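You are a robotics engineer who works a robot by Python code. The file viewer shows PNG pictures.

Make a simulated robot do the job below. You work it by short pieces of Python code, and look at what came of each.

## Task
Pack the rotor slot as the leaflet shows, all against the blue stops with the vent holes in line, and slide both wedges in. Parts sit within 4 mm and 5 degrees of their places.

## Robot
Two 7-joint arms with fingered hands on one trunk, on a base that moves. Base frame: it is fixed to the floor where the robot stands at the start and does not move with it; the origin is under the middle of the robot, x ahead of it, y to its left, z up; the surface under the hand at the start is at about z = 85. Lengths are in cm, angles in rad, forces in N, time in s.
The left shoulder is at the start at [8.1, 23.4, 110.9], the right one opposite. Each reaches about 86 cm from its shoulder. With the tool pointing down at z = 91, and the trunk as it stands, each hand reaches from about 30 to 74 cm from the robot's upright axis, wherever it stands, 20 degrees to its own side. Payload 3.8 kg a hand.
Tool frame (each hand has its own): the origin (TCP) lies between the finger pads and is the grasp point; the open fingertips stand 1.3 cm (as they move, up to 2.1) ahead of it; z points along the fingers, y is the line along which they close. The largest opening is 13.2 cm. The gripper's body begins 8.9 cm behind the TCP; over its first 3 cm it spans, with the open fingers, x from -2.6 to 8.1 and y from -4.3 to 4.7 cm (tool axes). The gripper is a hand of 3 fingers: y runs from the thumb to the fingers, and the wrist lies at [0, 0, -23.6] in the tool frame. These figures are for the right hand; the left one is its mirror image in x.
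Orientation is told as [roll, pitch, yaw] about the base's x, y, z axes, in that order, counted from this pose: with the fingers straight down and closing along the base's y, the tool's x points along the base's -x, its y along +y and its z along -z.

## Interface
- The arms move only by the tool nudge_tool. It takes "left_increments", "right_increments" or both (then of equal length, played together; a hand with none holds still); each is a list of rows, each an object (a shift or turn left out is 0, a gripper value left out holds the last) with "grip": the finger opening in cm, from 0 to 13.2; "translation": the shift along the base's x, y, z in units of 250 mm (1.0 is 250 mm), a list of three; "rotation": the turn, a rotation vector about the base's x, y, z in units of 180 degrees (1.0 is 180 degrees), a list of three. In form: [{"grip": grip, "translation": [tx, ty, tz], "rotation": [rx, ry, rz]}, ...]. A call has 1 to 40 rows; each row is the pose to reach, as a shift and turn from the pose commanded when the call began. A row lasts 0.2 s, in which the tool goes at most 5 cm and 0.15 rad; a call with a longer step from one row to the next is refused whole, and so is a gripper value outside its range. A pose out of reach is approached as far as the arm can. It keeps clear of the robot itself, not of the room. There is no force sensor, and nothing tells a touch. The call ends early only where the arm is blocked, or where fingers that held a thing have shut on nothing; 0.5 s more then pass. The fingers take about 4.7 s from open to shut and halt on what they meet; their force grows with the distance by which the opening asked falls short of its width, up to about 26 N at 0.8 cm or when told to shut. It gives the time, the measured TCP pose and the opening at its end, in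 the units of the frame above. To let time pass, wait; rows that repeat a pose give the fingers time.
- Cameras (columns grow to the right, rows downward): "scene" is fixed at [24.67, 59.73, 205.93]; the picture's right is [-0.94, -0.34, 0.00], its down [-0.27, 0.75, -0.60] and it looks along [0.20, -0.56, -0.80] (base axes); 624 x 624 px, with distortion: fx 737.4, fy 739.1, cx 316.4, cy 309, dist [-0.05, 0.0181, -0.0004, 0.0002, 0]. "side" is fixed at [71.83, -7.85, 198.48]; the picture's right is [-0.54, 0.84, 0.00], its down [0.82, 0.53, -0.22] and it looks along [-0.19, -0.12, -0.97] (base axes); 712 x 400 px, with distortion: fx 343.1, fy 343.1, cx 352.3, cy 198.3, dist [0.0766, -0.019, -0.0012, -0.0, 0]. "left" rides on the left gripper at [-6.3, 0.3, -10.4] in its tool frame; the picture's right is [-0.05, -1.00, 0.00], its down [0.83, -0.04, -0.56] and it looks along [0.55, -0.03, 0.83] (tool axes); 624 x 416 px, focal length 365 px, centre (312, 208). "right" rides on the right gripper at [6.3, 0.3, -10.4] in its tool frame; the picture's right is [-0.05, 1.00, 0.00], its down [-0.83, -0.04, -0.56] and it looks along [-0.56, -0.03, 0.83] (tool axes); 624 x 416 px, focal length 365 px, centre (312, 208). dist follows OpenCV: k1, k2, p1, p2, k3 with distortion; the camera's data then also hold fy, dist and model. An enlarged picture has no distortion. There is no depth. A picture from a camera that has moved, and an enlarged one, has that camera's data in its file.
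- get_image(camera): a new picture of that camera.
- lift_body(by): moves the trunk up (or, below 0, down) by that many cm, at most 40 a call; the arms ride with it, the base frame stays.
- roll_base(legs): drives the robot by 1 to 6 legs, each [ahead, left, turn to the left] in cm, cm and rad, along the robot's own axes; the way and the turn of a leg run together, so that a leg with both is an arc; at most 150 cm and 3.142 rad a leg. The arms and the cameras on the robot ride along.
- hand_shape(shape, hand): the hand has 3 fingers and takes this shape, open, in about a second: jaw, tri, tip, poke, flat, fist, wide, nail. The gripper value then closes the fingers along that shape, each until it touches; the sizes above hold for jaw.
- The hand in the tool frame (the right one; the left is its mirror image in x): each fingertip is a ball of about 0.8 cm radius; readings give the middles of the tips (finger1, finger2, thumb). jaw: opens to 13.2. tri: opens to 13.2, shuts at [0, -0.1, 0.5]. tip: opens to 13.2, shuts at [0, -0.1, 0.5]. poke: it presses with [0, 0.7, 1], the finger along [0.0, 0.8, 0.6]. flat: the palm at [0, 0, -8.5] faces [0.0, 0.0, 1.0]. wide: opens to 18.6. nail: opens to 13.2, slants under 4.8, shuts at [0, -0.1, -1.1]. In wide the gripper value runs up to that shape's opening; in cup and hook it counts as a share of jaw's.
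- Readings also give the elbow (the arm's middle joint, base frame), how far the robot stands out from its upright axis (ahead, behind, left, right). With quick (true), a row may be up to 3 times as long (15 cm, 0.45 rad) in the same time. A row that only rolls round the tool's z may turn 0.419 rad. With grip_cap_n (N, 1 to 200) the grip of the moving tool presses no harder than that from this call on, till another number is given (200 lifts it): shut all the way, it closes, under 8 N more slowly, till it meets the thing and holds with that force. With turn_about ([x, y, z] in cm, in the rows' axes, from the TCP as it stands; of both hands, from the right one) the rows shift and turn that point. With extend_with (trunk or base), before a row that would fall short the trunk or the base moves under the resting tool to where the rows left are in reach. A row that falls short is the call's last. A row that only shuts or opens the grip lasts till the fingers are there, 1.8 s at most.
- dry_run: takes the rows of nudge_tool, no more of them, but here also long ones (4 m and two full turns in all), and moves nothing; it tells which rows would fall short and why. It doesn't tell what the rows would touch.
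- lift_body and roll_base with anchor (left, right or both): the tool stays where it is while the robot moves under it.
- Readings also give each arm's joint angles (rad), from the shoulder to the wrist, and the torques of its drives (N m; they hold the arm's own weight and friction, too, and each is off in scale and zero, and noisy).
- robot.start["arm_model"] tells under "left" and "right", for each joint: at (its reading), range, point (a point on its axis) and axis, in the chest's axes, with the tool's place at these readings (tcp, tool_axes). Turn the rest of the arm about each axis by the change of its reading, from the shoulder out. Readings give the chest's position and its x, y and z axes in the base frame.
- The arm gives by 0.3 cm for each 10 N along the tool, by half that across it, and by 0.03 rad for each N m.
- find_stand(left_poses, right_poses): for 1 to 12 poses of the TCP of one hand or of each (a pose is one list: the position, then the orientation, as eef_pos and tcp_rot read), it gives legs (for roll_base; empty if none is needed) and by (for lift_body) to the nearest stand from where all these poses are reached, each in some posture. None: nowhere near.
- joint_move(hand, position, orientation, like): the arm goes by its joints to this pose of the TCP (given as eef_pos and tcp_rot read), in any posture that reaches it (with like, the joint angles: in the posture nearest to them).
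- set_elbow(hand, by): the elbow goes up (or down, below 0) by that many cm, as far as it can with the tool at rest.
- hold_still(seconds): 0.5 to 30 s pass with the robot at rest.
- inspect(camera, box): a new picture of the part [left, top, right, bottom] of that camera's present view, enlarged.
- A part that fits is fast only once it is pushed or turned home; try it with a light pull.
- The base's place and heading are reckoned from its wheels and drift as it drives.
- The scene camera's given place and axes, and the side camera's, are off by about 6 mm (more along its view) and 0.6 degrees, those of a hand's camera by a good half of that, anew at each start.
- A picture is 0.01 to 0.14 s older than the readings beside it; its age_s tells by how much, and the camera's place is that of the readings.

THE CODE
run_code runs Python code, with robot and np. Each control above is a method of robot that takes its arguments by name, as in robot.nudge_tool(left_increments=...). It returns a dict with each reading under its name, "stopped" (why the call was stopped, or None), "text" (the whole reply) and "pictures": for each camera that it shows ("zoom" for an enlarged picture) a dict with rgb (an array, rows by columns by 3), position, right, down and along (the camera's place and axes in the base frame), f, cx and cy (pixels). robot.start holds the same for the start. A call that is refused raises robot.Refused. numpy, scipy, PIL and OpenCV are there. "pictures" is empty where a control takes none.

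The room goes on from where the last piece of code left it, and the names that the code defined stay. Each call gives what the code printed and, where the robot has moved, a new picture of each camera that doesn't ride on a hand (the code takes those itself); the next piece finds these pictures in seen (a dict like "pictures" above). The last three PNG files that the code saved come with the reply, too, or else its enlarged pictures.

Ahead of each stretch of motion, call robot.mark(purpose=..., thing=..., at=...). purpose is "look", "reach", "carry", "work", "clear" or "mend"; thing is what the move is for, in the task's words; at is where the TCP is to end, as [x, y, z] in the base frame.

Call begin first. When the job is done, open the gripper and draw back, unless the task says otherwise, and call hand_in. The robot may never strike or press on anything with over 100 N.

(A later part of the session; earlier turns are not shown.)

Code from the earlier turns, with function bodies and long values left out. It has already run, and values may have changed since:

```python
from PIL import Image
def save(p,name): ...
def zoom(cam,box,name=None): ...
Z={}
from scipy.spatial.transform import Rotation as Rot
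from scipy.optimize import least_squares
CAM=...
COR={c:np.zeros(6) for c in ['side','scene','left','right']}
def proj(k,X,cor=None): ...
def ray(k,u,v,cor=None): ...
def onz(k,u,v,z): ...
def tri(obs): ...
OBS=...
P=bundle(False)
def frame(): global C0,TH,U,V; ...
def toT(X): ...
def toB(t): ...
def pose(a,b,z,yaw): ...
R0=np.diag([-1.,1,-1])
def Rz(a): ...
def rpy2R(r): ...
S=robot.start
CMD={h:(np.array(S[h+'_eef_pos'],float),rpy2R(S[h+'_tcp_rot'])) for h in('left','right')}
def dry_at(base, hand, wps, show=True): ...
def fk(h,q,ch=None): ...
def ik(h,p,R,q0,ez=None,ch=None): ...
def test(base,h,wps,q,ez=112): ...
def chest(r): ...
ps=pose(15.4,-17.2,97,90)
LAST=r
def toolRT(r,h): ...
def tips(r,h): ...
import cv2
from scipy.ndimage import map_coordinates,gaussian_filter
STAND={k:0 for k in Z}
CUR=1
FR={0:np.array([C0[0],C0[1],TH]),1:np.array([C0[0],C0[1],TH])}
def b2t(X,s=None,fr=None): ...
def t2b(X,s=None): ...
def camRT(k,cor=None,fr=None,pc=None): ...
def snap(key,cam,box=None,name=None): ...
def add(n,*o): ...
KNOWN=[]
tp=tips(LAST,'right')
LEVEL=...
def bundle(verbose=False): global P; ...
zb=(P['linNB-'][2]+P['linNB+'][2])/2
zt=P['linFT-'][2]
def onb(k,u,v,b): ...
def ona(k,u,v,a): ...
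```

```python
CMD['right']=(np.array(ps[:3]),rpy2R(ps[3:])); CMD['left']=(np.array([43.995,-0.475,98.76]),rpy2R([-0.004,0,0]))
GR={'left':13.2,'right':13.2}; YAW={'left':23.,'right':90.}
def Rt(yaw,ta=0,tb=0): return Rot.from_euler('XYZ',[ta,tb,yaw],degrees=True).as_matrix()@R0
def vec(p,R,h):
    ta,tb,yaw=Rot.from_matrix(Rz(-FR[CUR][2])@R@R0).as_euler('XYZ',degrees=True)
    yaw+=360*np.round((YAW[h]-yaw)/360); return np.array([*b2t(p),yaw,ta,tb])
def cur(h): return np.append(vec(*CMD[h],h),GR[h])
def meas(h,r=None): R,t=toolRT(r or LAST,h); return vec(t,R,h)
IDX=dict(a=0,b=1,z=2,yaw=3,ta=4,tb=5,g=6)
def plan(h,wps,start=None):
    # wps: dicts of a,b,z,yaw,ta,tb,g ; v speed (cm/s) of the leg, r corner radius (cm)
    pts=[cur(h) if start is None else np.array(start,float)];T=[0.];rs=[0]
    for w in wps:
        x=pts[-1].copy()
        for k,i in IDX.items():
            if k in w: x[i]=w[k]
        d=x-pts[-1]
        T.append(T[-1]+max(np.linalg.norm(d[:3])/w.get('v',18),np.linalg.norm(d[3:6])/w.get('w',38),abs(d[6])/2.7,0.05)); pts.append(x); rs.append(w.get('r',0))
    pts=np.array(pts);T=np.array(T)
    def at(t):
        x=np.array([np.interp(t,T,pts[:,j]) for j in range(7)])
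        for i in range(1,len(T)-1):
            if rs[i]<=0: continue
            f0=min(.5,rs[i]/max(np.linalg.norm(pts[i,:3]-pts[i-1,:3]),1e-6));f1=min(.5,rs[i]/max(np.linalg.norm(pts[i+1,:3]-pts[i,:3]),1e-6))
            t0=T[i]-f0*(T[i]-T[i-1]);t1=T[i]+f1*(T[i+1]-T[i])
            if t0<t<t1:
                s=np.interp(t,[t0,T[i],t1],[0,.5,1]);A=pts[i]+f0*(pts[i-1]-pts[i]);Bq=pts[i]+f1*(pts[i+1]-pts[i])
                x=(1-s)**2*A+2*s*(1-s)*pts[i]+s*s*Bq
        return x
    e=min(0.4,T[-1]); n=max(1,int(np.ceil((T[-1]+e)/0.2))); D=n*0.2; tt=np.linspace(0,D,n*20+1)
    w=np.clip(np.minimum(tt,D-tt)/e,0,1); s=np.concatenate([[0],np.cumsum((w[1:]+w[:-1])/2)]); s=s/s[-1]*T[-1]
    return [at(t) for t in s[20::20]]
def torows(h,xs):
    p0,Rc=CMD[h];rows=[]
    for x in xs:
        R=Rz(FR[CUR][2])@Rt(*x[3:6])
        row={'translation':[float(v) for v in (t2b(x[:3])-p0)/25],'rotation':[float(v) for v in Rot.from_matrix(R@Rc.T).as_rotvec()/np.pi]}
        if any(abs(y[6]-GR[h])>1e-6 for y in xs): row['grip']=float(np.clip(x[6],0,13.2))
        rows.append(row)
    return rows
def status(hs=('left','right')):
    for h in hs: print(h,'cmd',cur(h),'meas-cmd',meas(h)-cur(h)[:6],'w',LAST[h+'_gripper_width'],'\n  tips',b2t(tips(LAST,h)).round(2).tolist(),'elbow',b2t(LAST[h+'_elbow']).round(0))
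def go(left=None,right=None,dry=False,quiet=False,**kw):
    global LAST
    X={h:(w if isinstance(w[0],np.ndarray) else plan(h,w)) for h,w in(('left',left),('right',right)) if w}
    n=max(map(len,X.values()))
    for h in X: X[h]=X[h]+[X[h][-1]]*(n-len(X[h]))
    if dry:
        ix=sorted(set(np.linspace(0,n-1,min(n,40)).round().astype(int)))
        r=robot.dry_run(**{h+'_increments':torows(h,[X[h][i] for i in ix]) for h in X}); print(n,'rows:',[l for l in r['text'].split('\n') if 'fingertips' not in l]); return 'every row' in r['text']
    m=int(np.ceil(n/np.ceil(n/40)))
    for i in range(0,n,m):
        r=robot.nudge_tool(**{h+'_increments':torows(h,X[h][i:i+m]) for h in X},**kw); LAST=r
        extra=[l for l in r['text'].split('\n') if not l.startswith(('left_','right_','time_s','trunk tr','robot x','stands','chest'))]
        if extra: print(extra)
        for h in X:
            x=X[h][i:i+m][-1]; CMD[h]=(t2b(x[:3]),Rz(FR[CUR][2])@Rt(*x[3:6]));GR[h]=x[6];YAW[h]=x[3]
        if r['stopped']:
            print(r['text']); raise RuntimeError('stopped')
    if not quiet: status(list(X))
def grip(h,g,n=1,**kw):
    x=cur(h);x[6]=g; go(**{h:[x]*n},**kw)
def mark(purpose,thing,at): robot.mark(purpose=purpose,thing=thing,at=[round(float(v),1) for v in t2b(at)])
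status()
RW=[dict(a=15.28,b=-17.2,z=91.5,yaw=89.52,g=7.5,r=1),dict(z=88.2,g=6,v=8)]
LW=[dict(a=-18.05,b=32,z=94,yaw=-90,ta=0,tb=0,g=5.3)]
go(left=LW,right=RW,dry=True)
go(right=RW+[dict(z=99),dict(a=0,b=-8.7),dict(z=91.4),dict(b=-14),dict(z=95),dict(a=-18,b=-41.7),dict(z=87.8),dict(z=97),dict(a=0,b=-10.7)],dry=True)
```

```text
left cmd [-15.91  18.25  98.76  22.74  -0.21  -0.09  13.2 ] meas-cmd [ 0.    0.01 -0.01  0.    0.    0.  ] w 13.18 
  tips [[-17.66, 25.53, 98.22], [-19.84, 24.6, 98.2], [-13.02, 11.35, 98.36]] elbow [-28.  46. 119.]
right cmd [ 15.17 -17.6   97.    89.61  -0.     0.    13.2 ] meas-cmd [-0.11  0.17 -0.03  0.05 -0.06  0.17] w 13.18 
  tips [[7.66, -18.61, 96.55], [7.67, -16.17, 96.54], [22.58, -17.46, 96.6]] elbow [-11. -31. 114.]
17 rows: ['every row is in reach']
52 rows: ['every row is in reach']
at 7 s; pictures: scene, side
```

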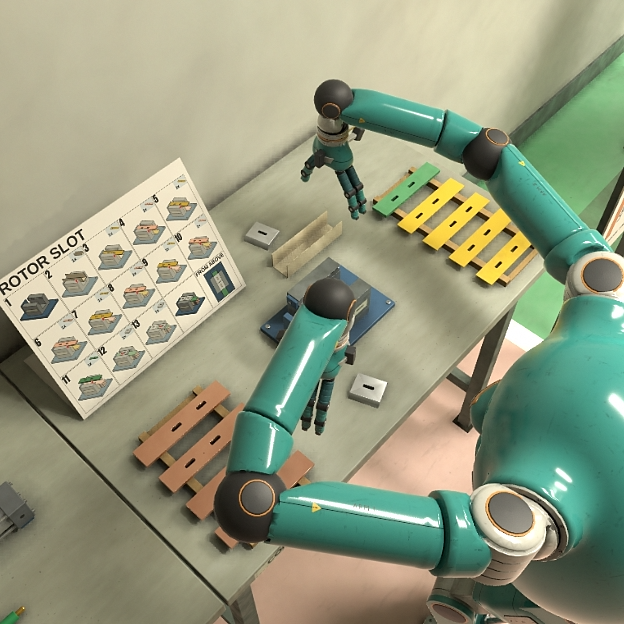

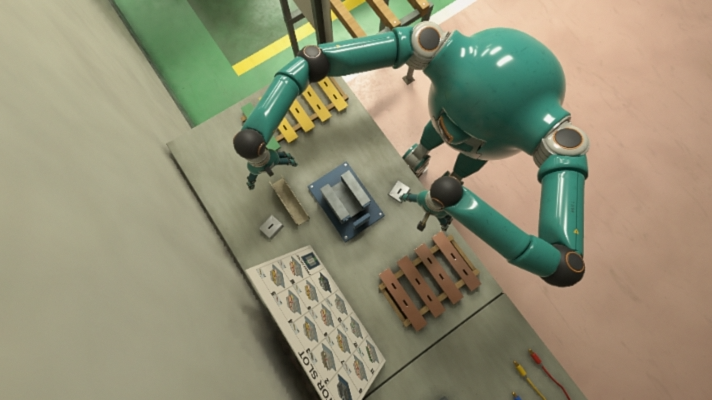

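```python
def sync(h):
    # the commanded pose, from the fingertip places that dry runs give for small shifts
    rng=np.random.default_rng(0);acc=[]
    for i in range(8):
        d=rng.uniform(-.1,.1,3); r=robot.dry_run(**{h+'_increments':[{'translation':list(d/25)}]})
        acc.append(np.array(r[h+' fingertips at the last pose, as now bent (base frame)'])-d)
    X=np.mean(acc,0); e=X-(np.array(LAST[h+'_fingertips'])@CMD[h][1].T+CMD[h][0]); print(h,'sync',e.round(3).tolist())
    CMD[h]=(CMD[h][0]+(e[0]+e[1]+2*e[2])/4,CMD[h][1])
sync('right');sync('left')
mark('reach','slot liner',[15.28,-17.2,88.2])
go(left=LW,right=RW)
snap('r3','right',name='a.png'); snap('l2','left',name='b.png');snap('s_f2','scene',[275,245,379,349],'c.png')
```

```text
right sync [[0.01, 0.013, -0.071], [-0.014, -0.035, -0.061], [-0.034, 0.015, -0.061]]
left sync [[-0.036, 0.047, -0.042], [-0.066, 0.067, -0.022], [-0.024, 0.016, -0.056]]
["left joints allow a turn about the tool's z of: [0.698, -5.236]", "right joints allow a turn about the tool's z of: [2.269, -3.491]"]
left cmd [-18.05  32.    94.   -90.    -0.     0.     5.3 ] meas-cmd [-0.14 -0.04  0.02  0.04 -0.17  0.11] w 4.8 
  tips [[-15.03, 30.69, 93.56], [-15.1, 33.2, 93.51], [-21.46, 31.96, 93.64]] elbow [-38.  54. 113.]
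right cmd [ 15.28 -17.2   88.2   89.52  -0.     0.     6.  ] meas-cmd [ 0.07 -0.06  0.1   0.03  0.17  0.11] w 5.9 
  tips [[11.65, -18.43, 87.76], [11.67, -16.04, 87.67], [19.22, -17.31, 87.95]] elbow [-10. -32. 110.]
at 11 s; pictures: scene, side, a.png, b.png, c.png
```

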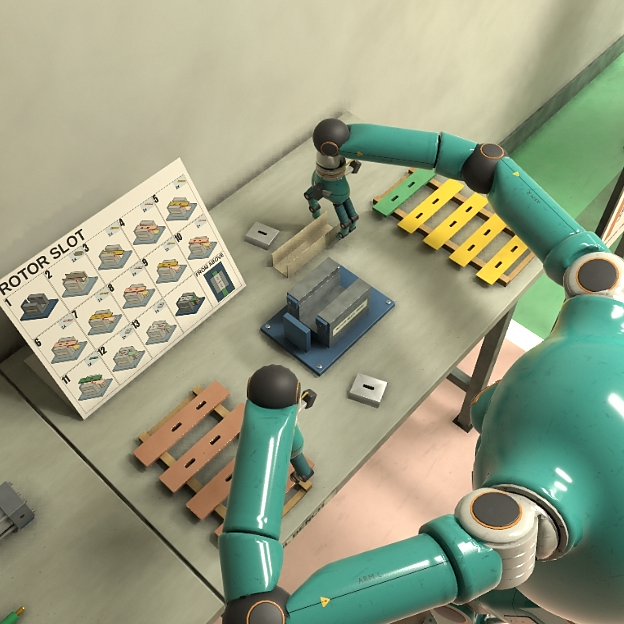

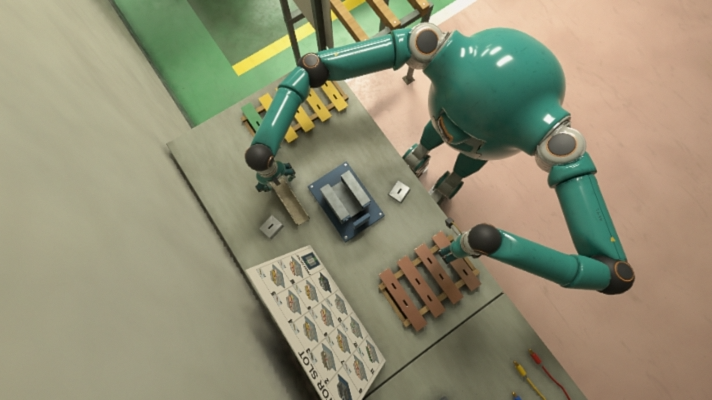

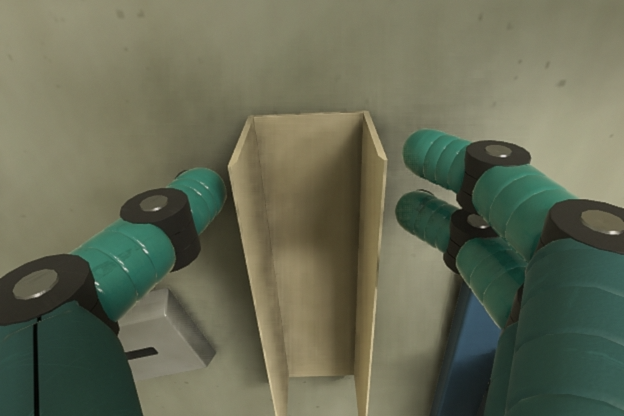

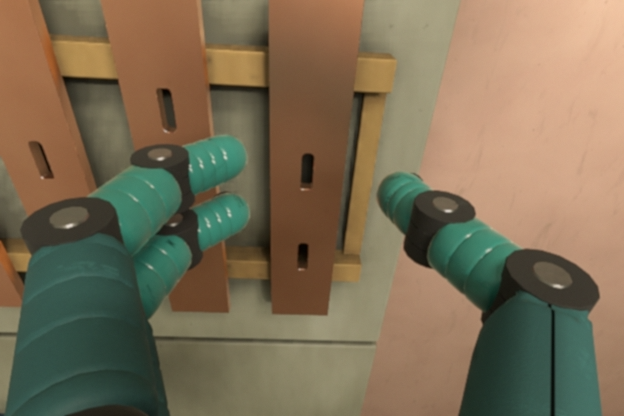

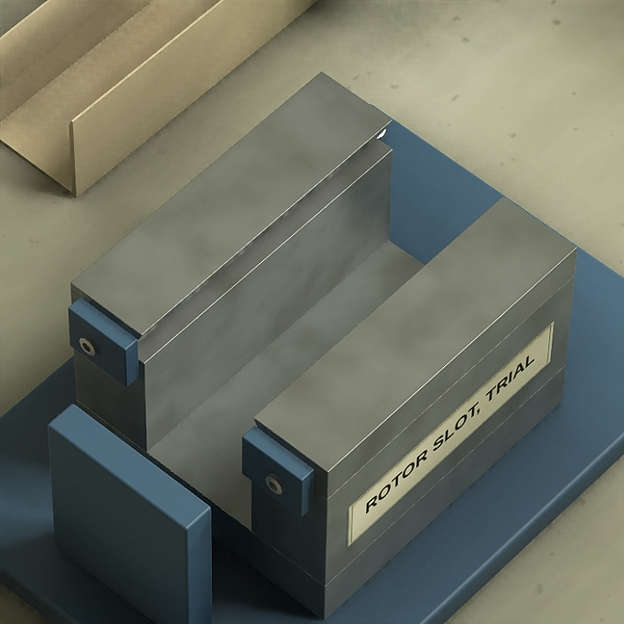

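```python
add('linFT-',('r3',228.5,165.5));add('linNT-',('r3',386.5,158.5));add('linNB-',('r3',368,111))
add('c1h-',('l2',307.5,171.5),('cop',422.5,108.5));add('c1h+',('l2',302.5,257.5),('cop',463.5,164.5));add('c2h+',('l2',166,110.5)) if False else None
add('c2h-',('l2',166,110.5),('cop',342,124.5));add('c3h-',('l2',40.5,160.5))
LEVEL[-1]+=['c1h-','c1h+','c2h-']
for n,uv in {'cFO-':(322,71.5),'cFI-':(392,120),'cFO+':(70.5,283),'cFI+':(140,335),'cNI-':(502,197),'cNO-':(577,247),'cNI+':(253,418),'cNO+':(329,473),'stopF-':(72,404)}.items(): add(n,('s_f2',*uv))
bundle()
print('end+',[onb('s_f2',u,v,6) for u,v in[(145,362),(147,452),(328,497),(325,585),(324,619)]])
print('end-',[onb('s_f2',u,v,-6) for u,v in[(391,151),(388,240),(379,141)]])
print('stop',[onz('s_f2',u,v,P['stopF-'][2]) for u,v in[(72,404),(211,505),(187,529),(48,424)]])
for n in ['c1h-','c1h+','linFT-','linNT-','linFT+','linNT+','linNB-','cFI-','cNI-','cFI+','cNI+']: print(n,P[n])
status()
```

```text
scrD [-6.9  10.39 86.41] [('l1', 0.2)]
linNT+ [13.21 -1.92 89.18] [('lin', 0.12)]
cFO+ [ 5.5   6.   94.42] [('fix', 0.12)]
known [('s_h', [0.9, 1.6]), ('s_h', [0.1, 2.1]), ('s_h', [-2.4, -1.2]), ('d_h', [4.1, 2.9]), ('d_h', [0.5, -0.2]), ('r2', [2.2, -1.6]), ('r2', [2.9, 2.3]), ('r2', [-0.3, 2.3])]
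side [ 0.37 -0.26  0.04] [ 0.18 -0.21 -0.22]
scene [-0.16  0.08  0.71] [-0.    0.33  0.27]
left [ 0.04 -0.04 -0.44] [ 0.13  0.17 -0.2 ]
right [-0.03 -0.01  0.07] [ 0.18  0.28 -0.4 ]
0 [ 51.46 -23.59] -22.94
1 [ 51.6  -23.49] -22.65
end+ [array([ 2.26,  6.  , 93.15]), array([ 2.28,  6.  , 88.24]), array([-5.53,  6.  , 93.17]), array([-5.5 ,  6.  , 88.28]), array([-5.5 ,  6.  , 86.32])]
end- [array([ 2.4 , -6.  , 92.82]), array([ 2.36, -6.  , 88.14]), array([ 2.93, -6.  , 92.91])]
stop [array([ 2.92,  8.66, 92.95]), array([-2.95,  8.56, 92.95]), array([-3.02,  9.73, 92.95]), array([ 2.94,  9.73, 92.95])]
c1h- [-18.02  34.38  87.33]
c1h+ [-18.01  40.45  87.33]
linFT- [ 17.55 -18.97  89.18]
linNT- [ 13.08 -18.94  89.18]
linFT+ [17.71 -1.96 89.18]
linNT+ [13.21 -1.92 89.18]
linNB- [ 13.07 -18.93  85.06]
cFI- [ 2.4  -5.99 94.43]
cNI- [-2.39 -5.96 94.43]
cFI+ [ 2.44  6.01 94.42]
cNI+ [-2.38  6.02 94.43]
left cmd [-18.    32.07  94.   -90.09  -0.     0.     5.3 ] meas-cmd [-0.14 -0.04  0.02  0.04 -0.17  0.11] w 4.8 
  tips [[-14.97, 30.75, 93.56], [-15.04, 33.26, 93.51], [-21.4, 32.04, 93.64]] elbow [-38.  54. 113.]
right cmd [ 15.26 -17.19  88.2   89.43  -0.     0.     6.  ] meas-cmd [ 0.06 -0.06  0.1   0.03  0.17  0.11] w 5.9 
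  tips [[11.63, -18.41, 87.76], [11.65, -16.02, 87.67], [19.2, -17.3, 87.95]] elbow [-10. -32. 110.]
at 11 s; pictures: none, as the robot has not moved
```

```python
_plan=plan
def plan(h,wps,start=None):
    xs=_plan(h,wps,start); gs=[GR[h] if start is None else start[6]]
    for w in wps:
        if 'g' in w and abs(w['g']-gs[-1])>1e-6: gs.append(w['g'])
    k=0;prev=gs[0];acc=0;cum=np.concatenate([[0],np.cumsum(np.abs(np.diff(gs)))])
    for x in xs:   # the opening is asked for in one step, as its leg begins
        acc+=abs(x[6]-prev);prev=x[6]
        while k<len(gs)-1 and acc>cum[k]+0.02: k+=1
        x[6]=gs[k]
    xs[-1][6]=gs[-1]
    return xs
grip('right',3.7,grip_cap_n=12)
assert 4.1<LAST['right_gripper_width']<4.7
mark('carry','slot liner',[0,-8.7,91.5])
go(right=[dict(z=99.3,v=12,r=3),dict(a=2,b=-9,yaw=90,r=2,v=15),dict(a=-0.1,b=-8.7,z=98.4,v=8)])
snap('r4','right',name='a.png');snap('d4','side',[275,150,394,250],'b.png');snap('s4','scene',[275,225,379,329],'c.png')
```

```text
["right joints allow a turn about the tool's z of: [2.269, -3.491]"]
right cmd [ 15.26 -17.19  88.2   89.43  -0.     0.     3.7 ] meas-cmd [ 0.07 -0.06  0.11  0.03  0.17  0.11] w 4.26 
  tips [[12.39, -18.38, 87.82], [12.45, -16.02, 87.8], [18.2, -17.24, 87.87]] elbow [-10. -32. 110.]
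["right joints allow a turn about the tool's z of: [1.745, -4.189]"]
right cmd [-0.1 -8.7 98.4 90.  -0.   0.   3.7] meas-cmd [-0.01  0.03  0.17 -0.14  0.12  0.17] w 4.22 
  tips [[-3.03, -9.82, 98.09], [-3.0, -7.46, 98.06], [2.77, -8.64, 98.13]] elbow [-13. -35. 115.]
at 16 s; pictures: scene, side, a.png, b.png, c.png
```

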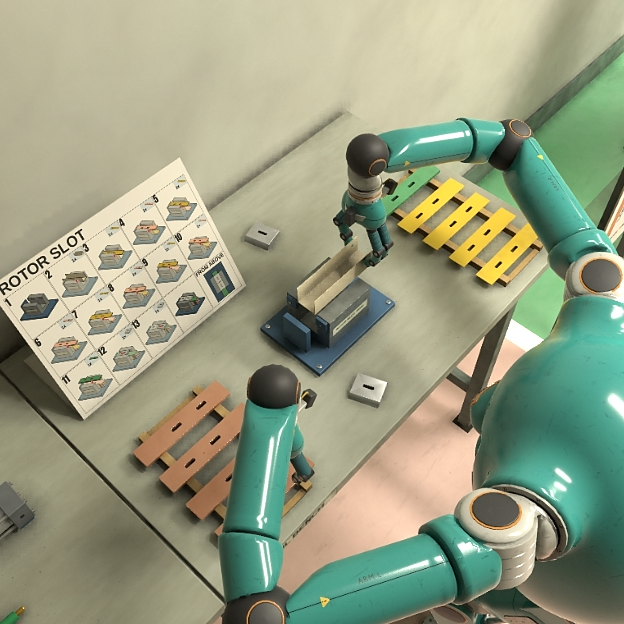

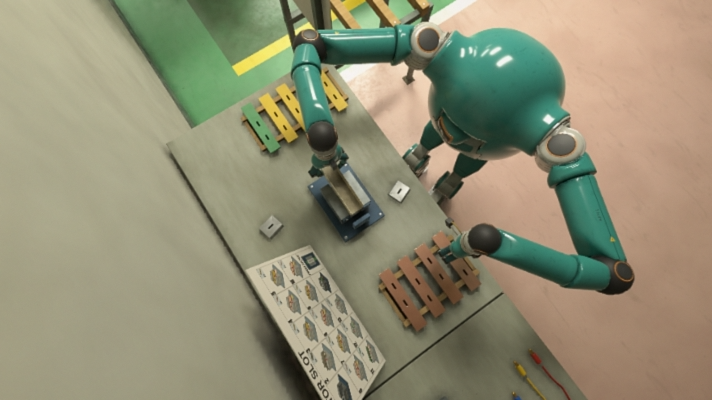

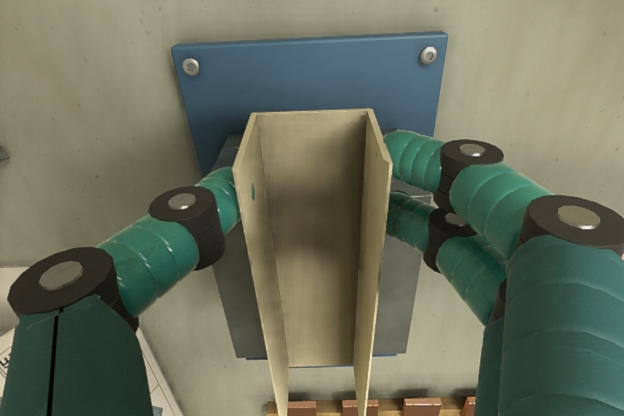

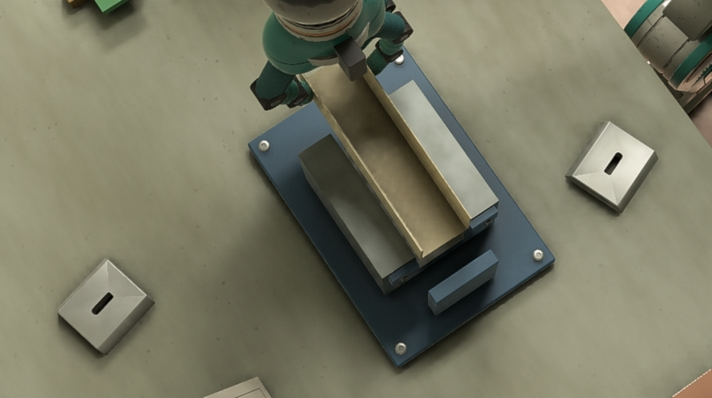

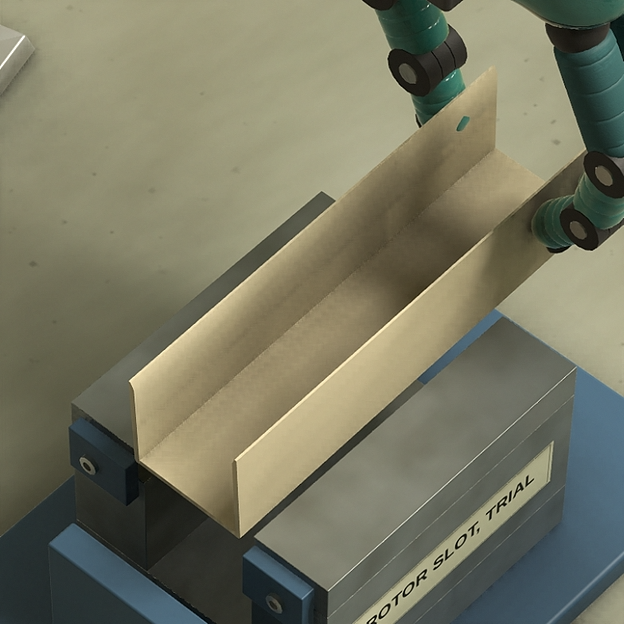

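```python
add('scrB',('r4',191,66.5));add('scrA',('r4',428.5,55.5));add('cFO+',('r4',236,357.5));add('cNO+',('r4',406,353))
add('scrB',('d4',264,146));add('scrC',('d4',400.5,348.5));add('scrD',('d4',538,255.5));add('w1h',('d4',613.5,163.5));add('w2h',('d4',102,303))
bundle()
def box_at(cam,X,size=None):
    p=S['pictures'][cam];k='_'+cam;Z[k]=p;CAM[k]=cam;STAND[k]=0;u,v=proj(k,X)
    w,h=(104,104) if cam=='scene' else (119,67)
    if size: w,h=w*size,h*size
    return [round(u-w/2),round(v-h/2),round(u+w/2),round(v+h/2)]
def xf(ps,X): return np.asarray(X,float)@Rot.from_euler('XYZ',[ps[4],ps[5],ps[3]],degrees=True).as_matrix().T+np.array(ps[:3])
SM={}
def edgepts(k,X0,X1,w,n=40):
    im=Z[k]['rgb']
    if k not in SM or SM[k][0] is not im: SM[k]=(im,gaussian_filter(im.astype(float),(0.8,0.8,0)))
    I=SM[k][1];H,W=I.shape[:2]; s=np.linspace(.04,.96,n); X=X0+(X1-X0)*s[:,None]; R,t=camRT(k); dep=((X-t)@R)[:,2]
    uv=proj(k,X); d=uv[-1]-uv[0];d/=np.linalg.norm(d);nn=np.array([-d[1],d[0]]);out=[]
    for si,p,de in zip(s,uv,dep):
        wp=max(2.5,w*Z[k]['f']/de);o=np.arange(-wp,wp+.01,.25)
        q=p+o[:,None,None]*nn+np.array([-2,-1,0,1,2])[None,:,None]*d
        if q[...,0].min()<1 or q[...,1].min()<1 or q[...,0].max()>W-2 or q[...,1].max()>H-2: continue
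        pr=np.stack([map_coordinates(I[...,c],[q[...,1],q[...,0]],order=1).mean(1) for c in range(3)],1)
        if ((pr[:,1]>1.5*pr[:,0])&(pr[:,2]>1.3*pr[:,0])&(pr[:,1]>pr[:,2])).any(): continue
        g=gaussian_filter(np.linalg.norm(np.gradient(pr,axis=0),axis=1)*4,2); j=np.argmax(g*(1-0.4*(o/wp)**2))
        if g[j]>3 and 0<j<len(o)-1: out.append([si,*(p+o[j]*nn),*nn,de/Z[k]['f']])
    return np.array(out).reshape(-1,6)
def fit(ps0,segs,sig=(1,1,1,3,3,3),ws=(.3,.15,.08),pts=(),quiet=False):
    ps=np.array(ps0,float)
    for w in ws:
        E=[(k,np.array(A,float),np.array(Bq,float),edgepts(k,xf(ps,A),xf(ps,Bq),w)) for k,A,Bq in segs]
        def parts(x): return [((proj(k,xf(x,A+(Bq-A)*e[:,:1]))-e[:,1:3])*e[:,3:5]).sum(1)*e[:,5] for k,A,Bq,e in E]
        def f(x): return np.concatenate([r/0.03 for r in parts(x)]+[(proj(k,xf(x,X))-uv)*3 for k,X,uv in pts]+[3*(x-ps0)/np.array(sig)])
        ps=least_squares(f,ps,loss='soft_l1' if w==ws[0] else 'cauchy').x
    if not quiet: print('pose',ps,[(e[0],len(r),round(float(np.median(r)),2) if len(r) else None) for e,r in zip(E,parts(ps))])
    return ps
def overlay(k,items,name=None,crop=None,sc=1):
    im=cv2.resize(np.ascontiguousarray(Z[k]['rgb']).astype(np.uint8),None,fx=sc,fy=sc,interpolation=cv2.INTER_CUBIC)
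    for ps,segs in items:
        for kk,A,Bq in segs:
            if kk!=k: continue
            for u,v in proj(k,xf(ps,np.array(A)+(np.array(Bq)-np.array(A))*np.linspace(0,1,max(4,int(np.linalg.norm(np.array(A)-Bq)*1.5)))[:,None])):
                if abs(u)<3000 and abs(v)<3000: cv2.circle(im,(int(((u+.5)*sc-.5)*16),int(((v+.5)*sc-.5)*16)),16,(255,0,255),-1,cv2.LINE_AA,4)
    if name: Image.fromarray(im).save(name)
    return im
ZT=P['cFO-'][2]
snap('d5','side',box_at('side',[0,-1,96],1.1))
hw=2.255;Hh=4.13
lsegs=[('r4',(hw,-8.5,Hh),(hw,8.5,Hh)),('r4',(-hw,-8.5,Hh),(-hw,8.5,Hh)),('r4',(-hw,-8.5,0),(hw,-8.5,0)),('s4',(hw,-8.5,Hh),(hw,8.5,Hh)),('s4',(-hw,-8.5,0),(-hw,8.5,0)),('s4',(hw,8.5,0),(hw,8.5,Hh)),('d5',(hw,-8.5,Hh),(hw,8.5,Hh)),('d5',(-hw,-8.5,Hh),(-hw,8.5,Hh)),('d5',(-hw,8.5,.1),(hw,8.5,.1))]
ps=fit([0,-1.9,95.3,0,0,0],lsegs,pts=[('s4',(hw,8.5,Hh),(129,381)),('s4',(-hw,8.5,0),(240,538)),('s4',(hw,-8.5,Hh),(494,66)),('r4',(hw,-8.5,Hh),(232,166)),('r4',(-hw,-8.5,Hh),(391.5,161))],ws=(.2,.1,.06))
def csegs(k):
    c=CAM[k]
    if c=='scene': L=[((5.5,-6,0),(5.5,6,0)),((-5.5,-6,0),(-5.5,6,0)),((-2.4,-6,0),(-2.4,6,0)),((-5.5,-6,0),(-2.4,-6,0)),((-5.5,6,0),(-2.4,6,0))]
    elif c=='side': L=[((5.5,-6,0),(5.5,6,0)),((-5.5,-6,0),(-5.5,6,0)),((2.4,-6,0),(2.4,6,0)),((-5.5,-6,0),(-2.4,-6,0)),((5.5,-6,0),(2.4,-6,0))]
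    else: L=[((5.5,-6,0),(5.5,6,0)),((-5.5,-6,0),(-5.5,6,0)),((-5.5,6,0),(-2.4,6,0)),((5.5,6,0),(2.4,6,0))]
    return [(k,a,b) for a,b in L]
for k in('r4','s4','d5'): fit([0,0,ZT,0,0,0],csegs(k),sig=(1,1,.001,1,.001,.001),ws=(.15,.08))
overlay('d5',[(ps,lsegs),([0,0,ZT,0,0,0],csegs('d5'))],'a.png');status(['right'])
```

```text
scrA [ -6.89 -10.4   86.42] [('r4', 0.17)]
scrB [  6.9  -10.4   86.42] [('r4', 0.14)]
scrD [-6.91 10.39 86.42] [('l1', 0.22)]
linNT+ [13.21 -1.92 89.17] [('lin', 0.13)]
cFO+ [ 5.5   6.   94.45] [('fix', 0.11), ('r4', 0.12)]
cNO+ [-5.49  6.   94.46] [('r4', 0.15)]
c3h- [-4.04 34.47 87.32] [('cop', 0.11)]
y2h- [-10.96 -39.55  86.7 ] [('r0', 0.1)]
known [('s_h', [-0.2, 1.0]), ('s_h', [-0.8, 1.6]), ('s_h', [-3.9, -1.4]), ('d_h', [3.4, 3.2]), ('d_h', [-0.0, 0.7]), ('r2', [-0.2, -1.0]), ('r2', [1.1, 2.7]), ('r2', [-0.8, 3.8])]
side [ 0.33 -0.23  0.05] [ 0.2  -0.17 -0.12]
scene [-0.34 -0.01  0.66] [-0.04  0.41  0.36]
left [-0.01 -0.01 -0.47] [ 0.19  0.17 -0.2 ]
right [ 0.02 -0.04  0.03] [ 0.21  0.25 -0.25]
0 [ 51.44 -23.57] -23.08
1 [ 51.61 -23.46] -22.81
pose [-0.15 -2.04 95.25 -0.62 -2.97  1.85] [('r4', 32, -0.02), ('r4', 35, -0.02), ('r4', 40, 0.03), ('s4', 36, 0.04), ('s4', 38, -0.0), ('s4', 37, -0.03), ('d5', 40, 0.04), ('d5', 38, -0.03), ('d5', 40, -0.01)]
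pose [ 0.06  0.36 94.45 -0.23  0.   -0.  ] [('r4', 28, -0.01), ('r4', 33, 0.01), ('r4', 33, 0.0), ('r4', 30, -0.0)]
pose [ 0.03 -0.03 94.45  0.07 -0.    0.  ] [('s4', 38, 0.02), ('s4', 40, 0.0), ('s4', 40, -0.02), ('s4', 40, 0.0), ('s4', 40, 0.0)]
pose [-0.03 -0.02 94.45  0.13  0.   -0.  ] [('d5', 39, 0.01), ('d5', 40, -0.04), ('d5', 40, 0.01), ('d5', 34, 0.0), ('d5', 40, -0.0)]
right cmd [-0.07 -8.73 98.4  90.16 -0.    0.    3.7 ] meas-cmd [-0.01  0.03  0.17 -0.14  0.11  0.17] w 4.22 
  tips [[-3.0, -9.86, 98.09], [-2.97, -7.5, 98.06], [2.8, -8.66, 98.13]] elbow [-13. -35. 115.]
at 16 s; pictures: a.png
```

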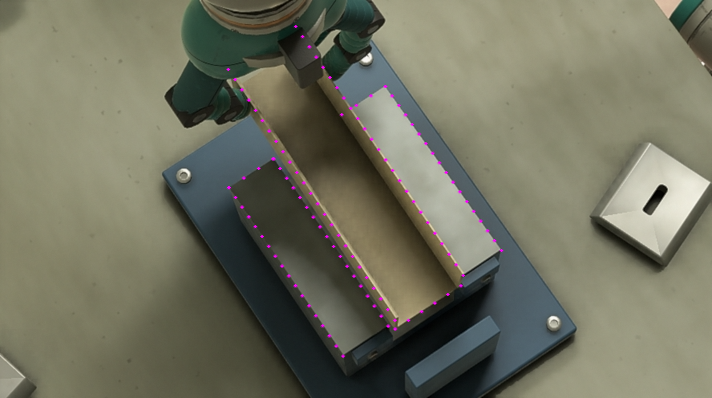

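```python
for h in('left','right'):
    p,R,_,_=fk(h,LAST[h+'_joint angles'],chest(LAST)); print(h,'fk-cmd',vec(p,R,h)-cur(h)[:6],'meas-cmd',meas(h)-cur(h)[:6])
ps=fit([0,-1.9,95.2,0,0,0],lsegs[3:],sig=(1,1,1,3,2,1),pts=[('s4',(hw,8.5,Hh),(129,381)),('s4',(-hw,8.5,0),(240,538)),('s4',(hw,-8.5,Hh),(494,66))],ws=(.15,.1,.06))
overlay('d5',[(ps,lsegs)],'a.png');overlay('r4',[(ps,lsegs),([0,0,ZT,0,0,0],csegs('r4'))],'b.png')
Image.fromarray(Z['d5']['rgb'][200:360,320:520]).resize((800,640),Image.BICUBIC).save('c.png')
print(proj('r4',P['scrB'])-[191,66.5],proj('r4',P['scrA'])-[428.5,55.5],proj('r4',P['cFO+'])-[236,357.5],proj('r4',P['cNO+'])-[406,353])
```

```text
left fk-cmd [-0.01 -0.05  0.08  0.11 -0.11  0.07] meas-cmd [-0.14 -0.05  0.04  0.27 -0.12  0.17]
right fk-cmd [ 0.05 -0.    0.28 -0.09  0.19  0.07] meas-cmd [-0.01  0.03  0.17 -0.14  0.11  0.17]
pose [-0.03 -2.07 95.09 -0.59 -2.57 -0.24] [('s4', 37, -0.01), ('s4', 40, 0.01), ('s4', 39, 0.0), ('d5', 40, 0.03), ('d5', 38, -0.03), ('d5', 40, -0.0)]
[ 0.51 -2.02] [ 0.33 -2.65] [ 0.99 -1.32] [ 0.88 -1.9 ]
at 16 s; pictures: a.png, b.png, c.png
```

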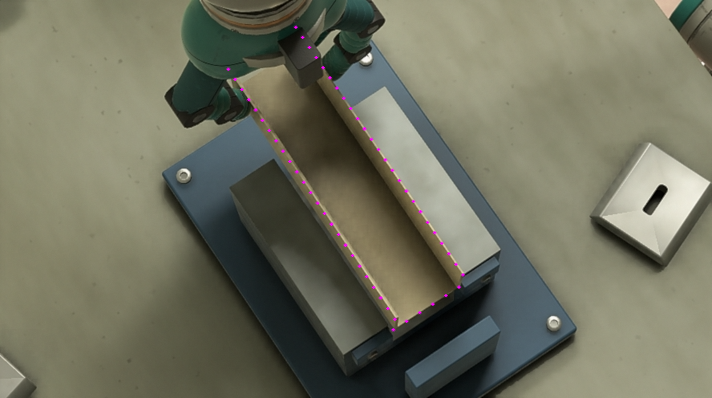

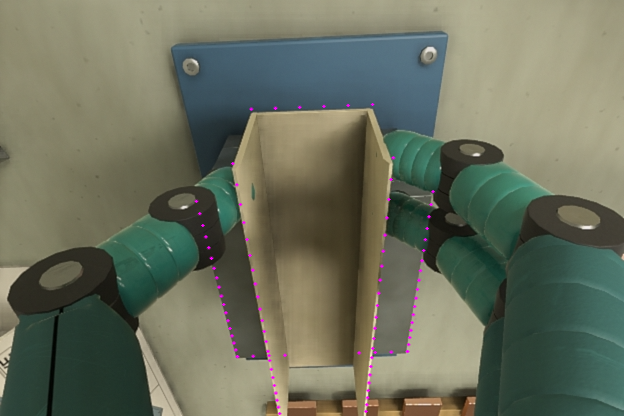

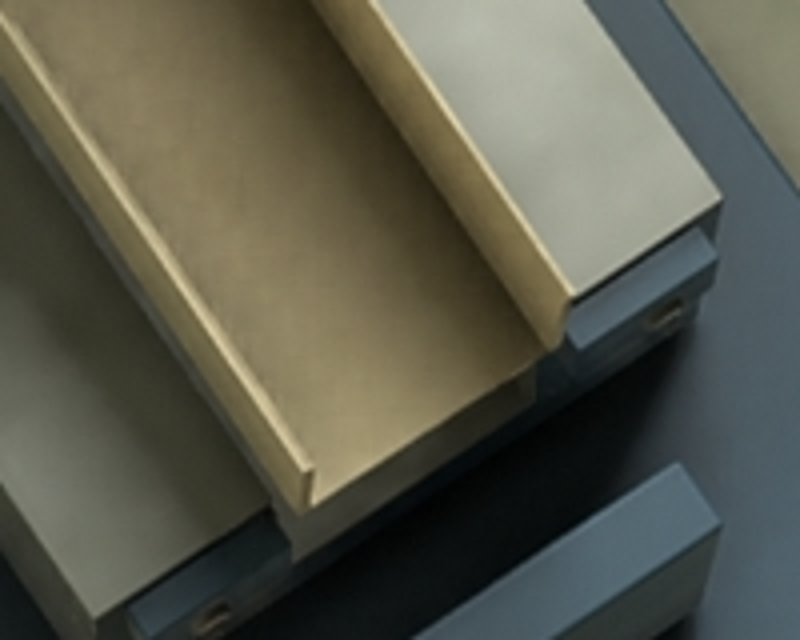

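```python
c=cur('right')
go(right=[dict(a=c[0]+0.09,yaw=c[3]+0.62,ta=2.0,z=c[2]-0.4,v=2),dict(z=c[2]-3.1,v=3)])
def liner(z,b=-2.0,ta=-0.6,name=None):
    snap('s4','scene',box_at('scene',[0,b,z+2]));snap('d5','side',box_at('side',[0,b+1,z+2],1.1));snap('r4','right')
    sg=[('s4',(hw,-8.5,Hh),(hw,8.5,Hh)),('s4',(hw,8.5,1),(hw,8.5,Hh)),('s4',(-hw,8.5,2),(-hw,8.5,Hh))]+lsegs[6:]
    ps=fit([0,b,z,0,ta,0],sg,sig=(1,1,1,3,2,.3))
    overlay('s4',[(ps,sg)],'a.png');save(Z['r4'],'b.png');return ps
ps=liner(92.25)
```

```text
["right joints allow a turn about the tool's z of: [1.745, -4.189]"]
right cmd [ 0.02 -8.73 95.3  90.78  2.    0.    3.7 ] meas-cmd [-0.13 -0.1   0.06 -0.02 -0.17  0.02] w 4.24 
  tips [[-3.01, -10.02, 94.83], [-2.99, -7.6, 94.9], [2.77, -8.74, 94.93]] elbow [-13. -36. 114.]
pose [ 0.05 -1.93 92.23 -0.17  0.35 -1.09] [('s4', 38, -0.0), ('s4', 40, 0.0), ('s4', 40, -0.0), ('d5', 40, 0.0), ('d5', 36, -0.04), ('d5', 40, 0.0)]
at 18 s; pictures: scene, side, a.png, b.png
```

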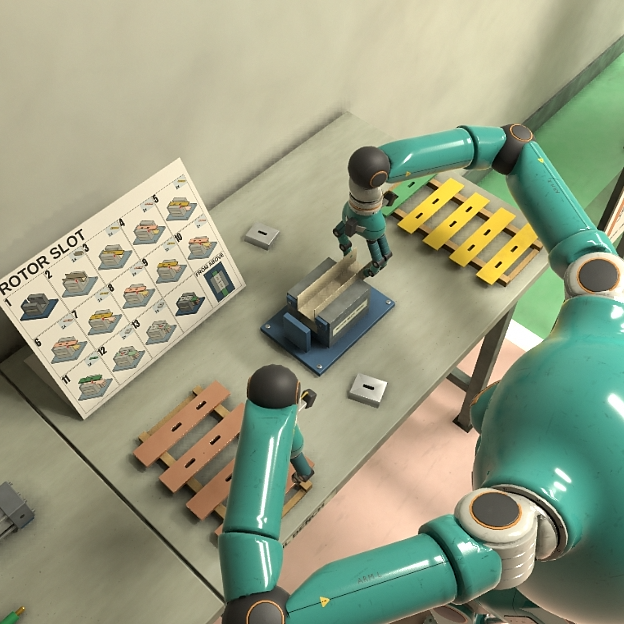

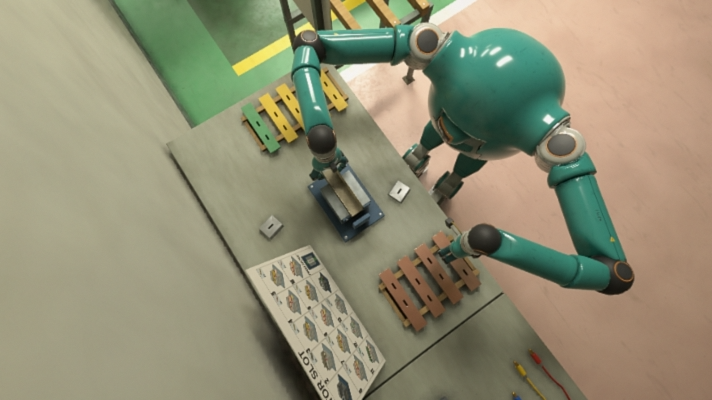

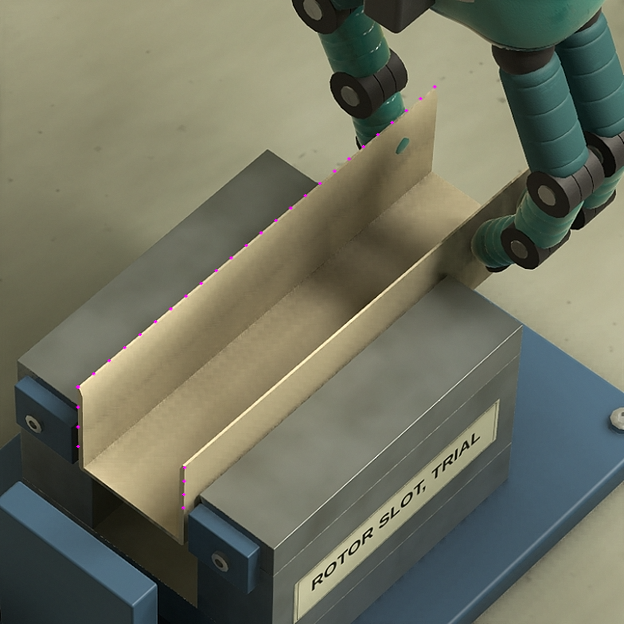

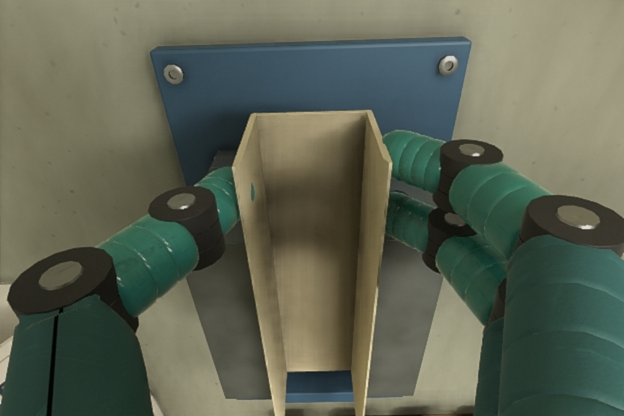

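```python
c=cur('right')
go(right=[dict(a=c[0]-0.02,ta=1.2,z=c[2]-3.85,v=3.5)])
ps=liner(88.3,ta=0)
```

```text
["right joints allow a turn about the tool's z of: [1.745, -4.189]"]
right cmd [-0.   -8.73 91.45 90.78  1.2   0.    3.7 ] meas-cmd [ 0.1  -0.02  0.   -0.02  0.06  0.25] w 4.23 
  tips [[-2.8, -9.93, 90.95], [-2.78, -7.51, 90.99], [2.98, -8.66, 91.01]] elbow [-13. -36. 112.]
pose [-0.1  -1.96 88.43 -0.97 -1.7   0.02] [('s4', 37, -0.0), ('s4', 40, -0.04), ('s4', 40, 0.03), ('d5', 40, 0.05), ('d5', 39, -0.04), ('d5', 40, 0.01)]
at 20 s; pictures: scene, side, a.png, b.png
```

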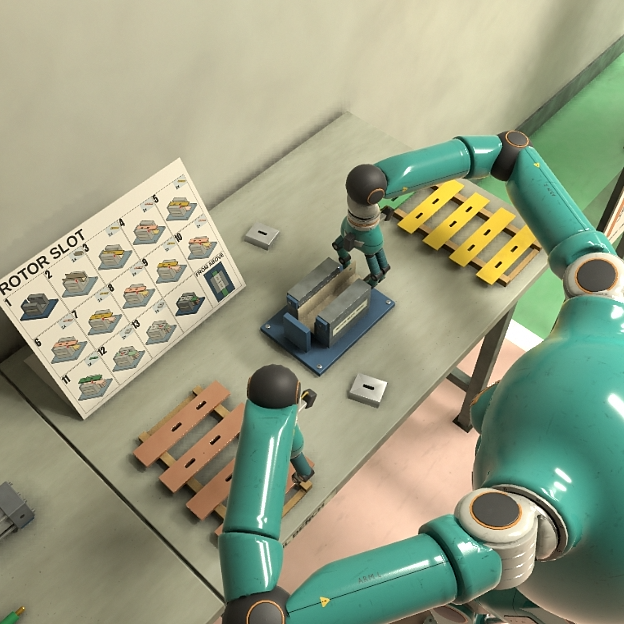

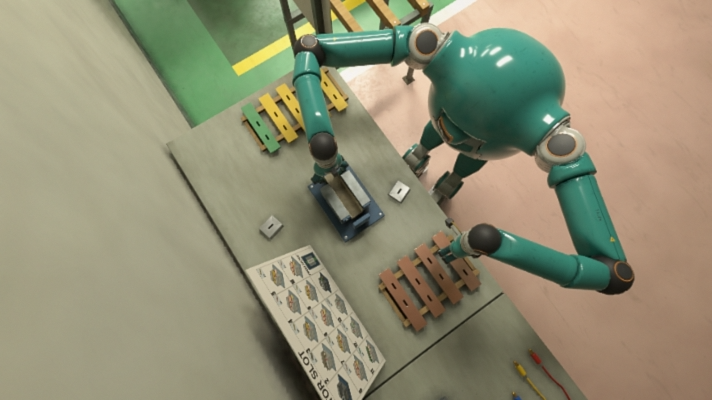

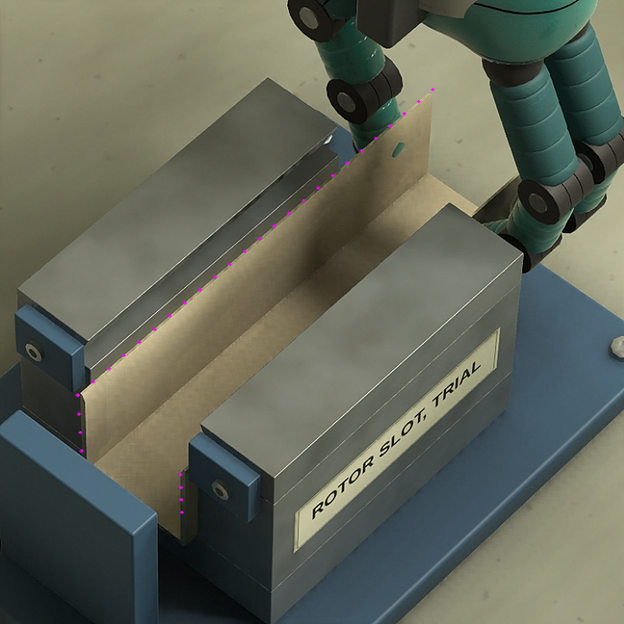

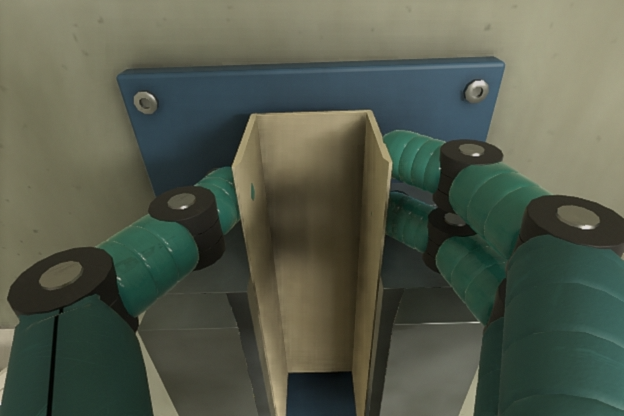

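```python
def keep(k,new): Z[new]=Z[k];CAM[new]=CAM[k];STAND[new]=STAND[k]
keep('r4','r5'); DEV={'r5':meas('right')-cur('right')[:6]}
for n in list(OBS): OBS[n]=[o for o in OBS[n] if o[0]!='r4']
mark('work','slot liner',[0,-10.35,91])
grip('right',5.4,quiet=True)
go(right=[dict(b=-13.0,z=91,ta=0,yaw=90,v=8),dict(b=-13.05,g=2.1),dict(b=-10.38,v=2.5)])
snap('s4','scene',box_at('scene',[0,3,91]),'a.png');snap('d5','side',box_at('side',[0,1,91]),'b.png');snap('r6','right',name='c.png');DEV['r6']=meas('right')-cur('right')[:6]
print(LAST['right_joint torques'])
```

```text
["right joints allow a turn about the tool's z of: [1.745, -4.189]"]
["right joints allow a turn about the tool's z of: [1.745, -4.189]"]
right cmd [ -0.   -10.38  91.    90.    -0.     0.     2.1 ] meas-cmd [ 0.05 -0.13  0.06  0.25  0.34  0.06] w 2.08 
  tips [[-1.77, -11.72, 90.53], [-1.84, -9.25, 90.62], [1.99, -10.53, 90.63]] elbow [-13. -37. 112.]
[11.67, 4.5, 6.63, -1.52, -0.12, -0.02, -0.13]
at 25 s; pictures: scene, side, a.png, b.png, c.png
```

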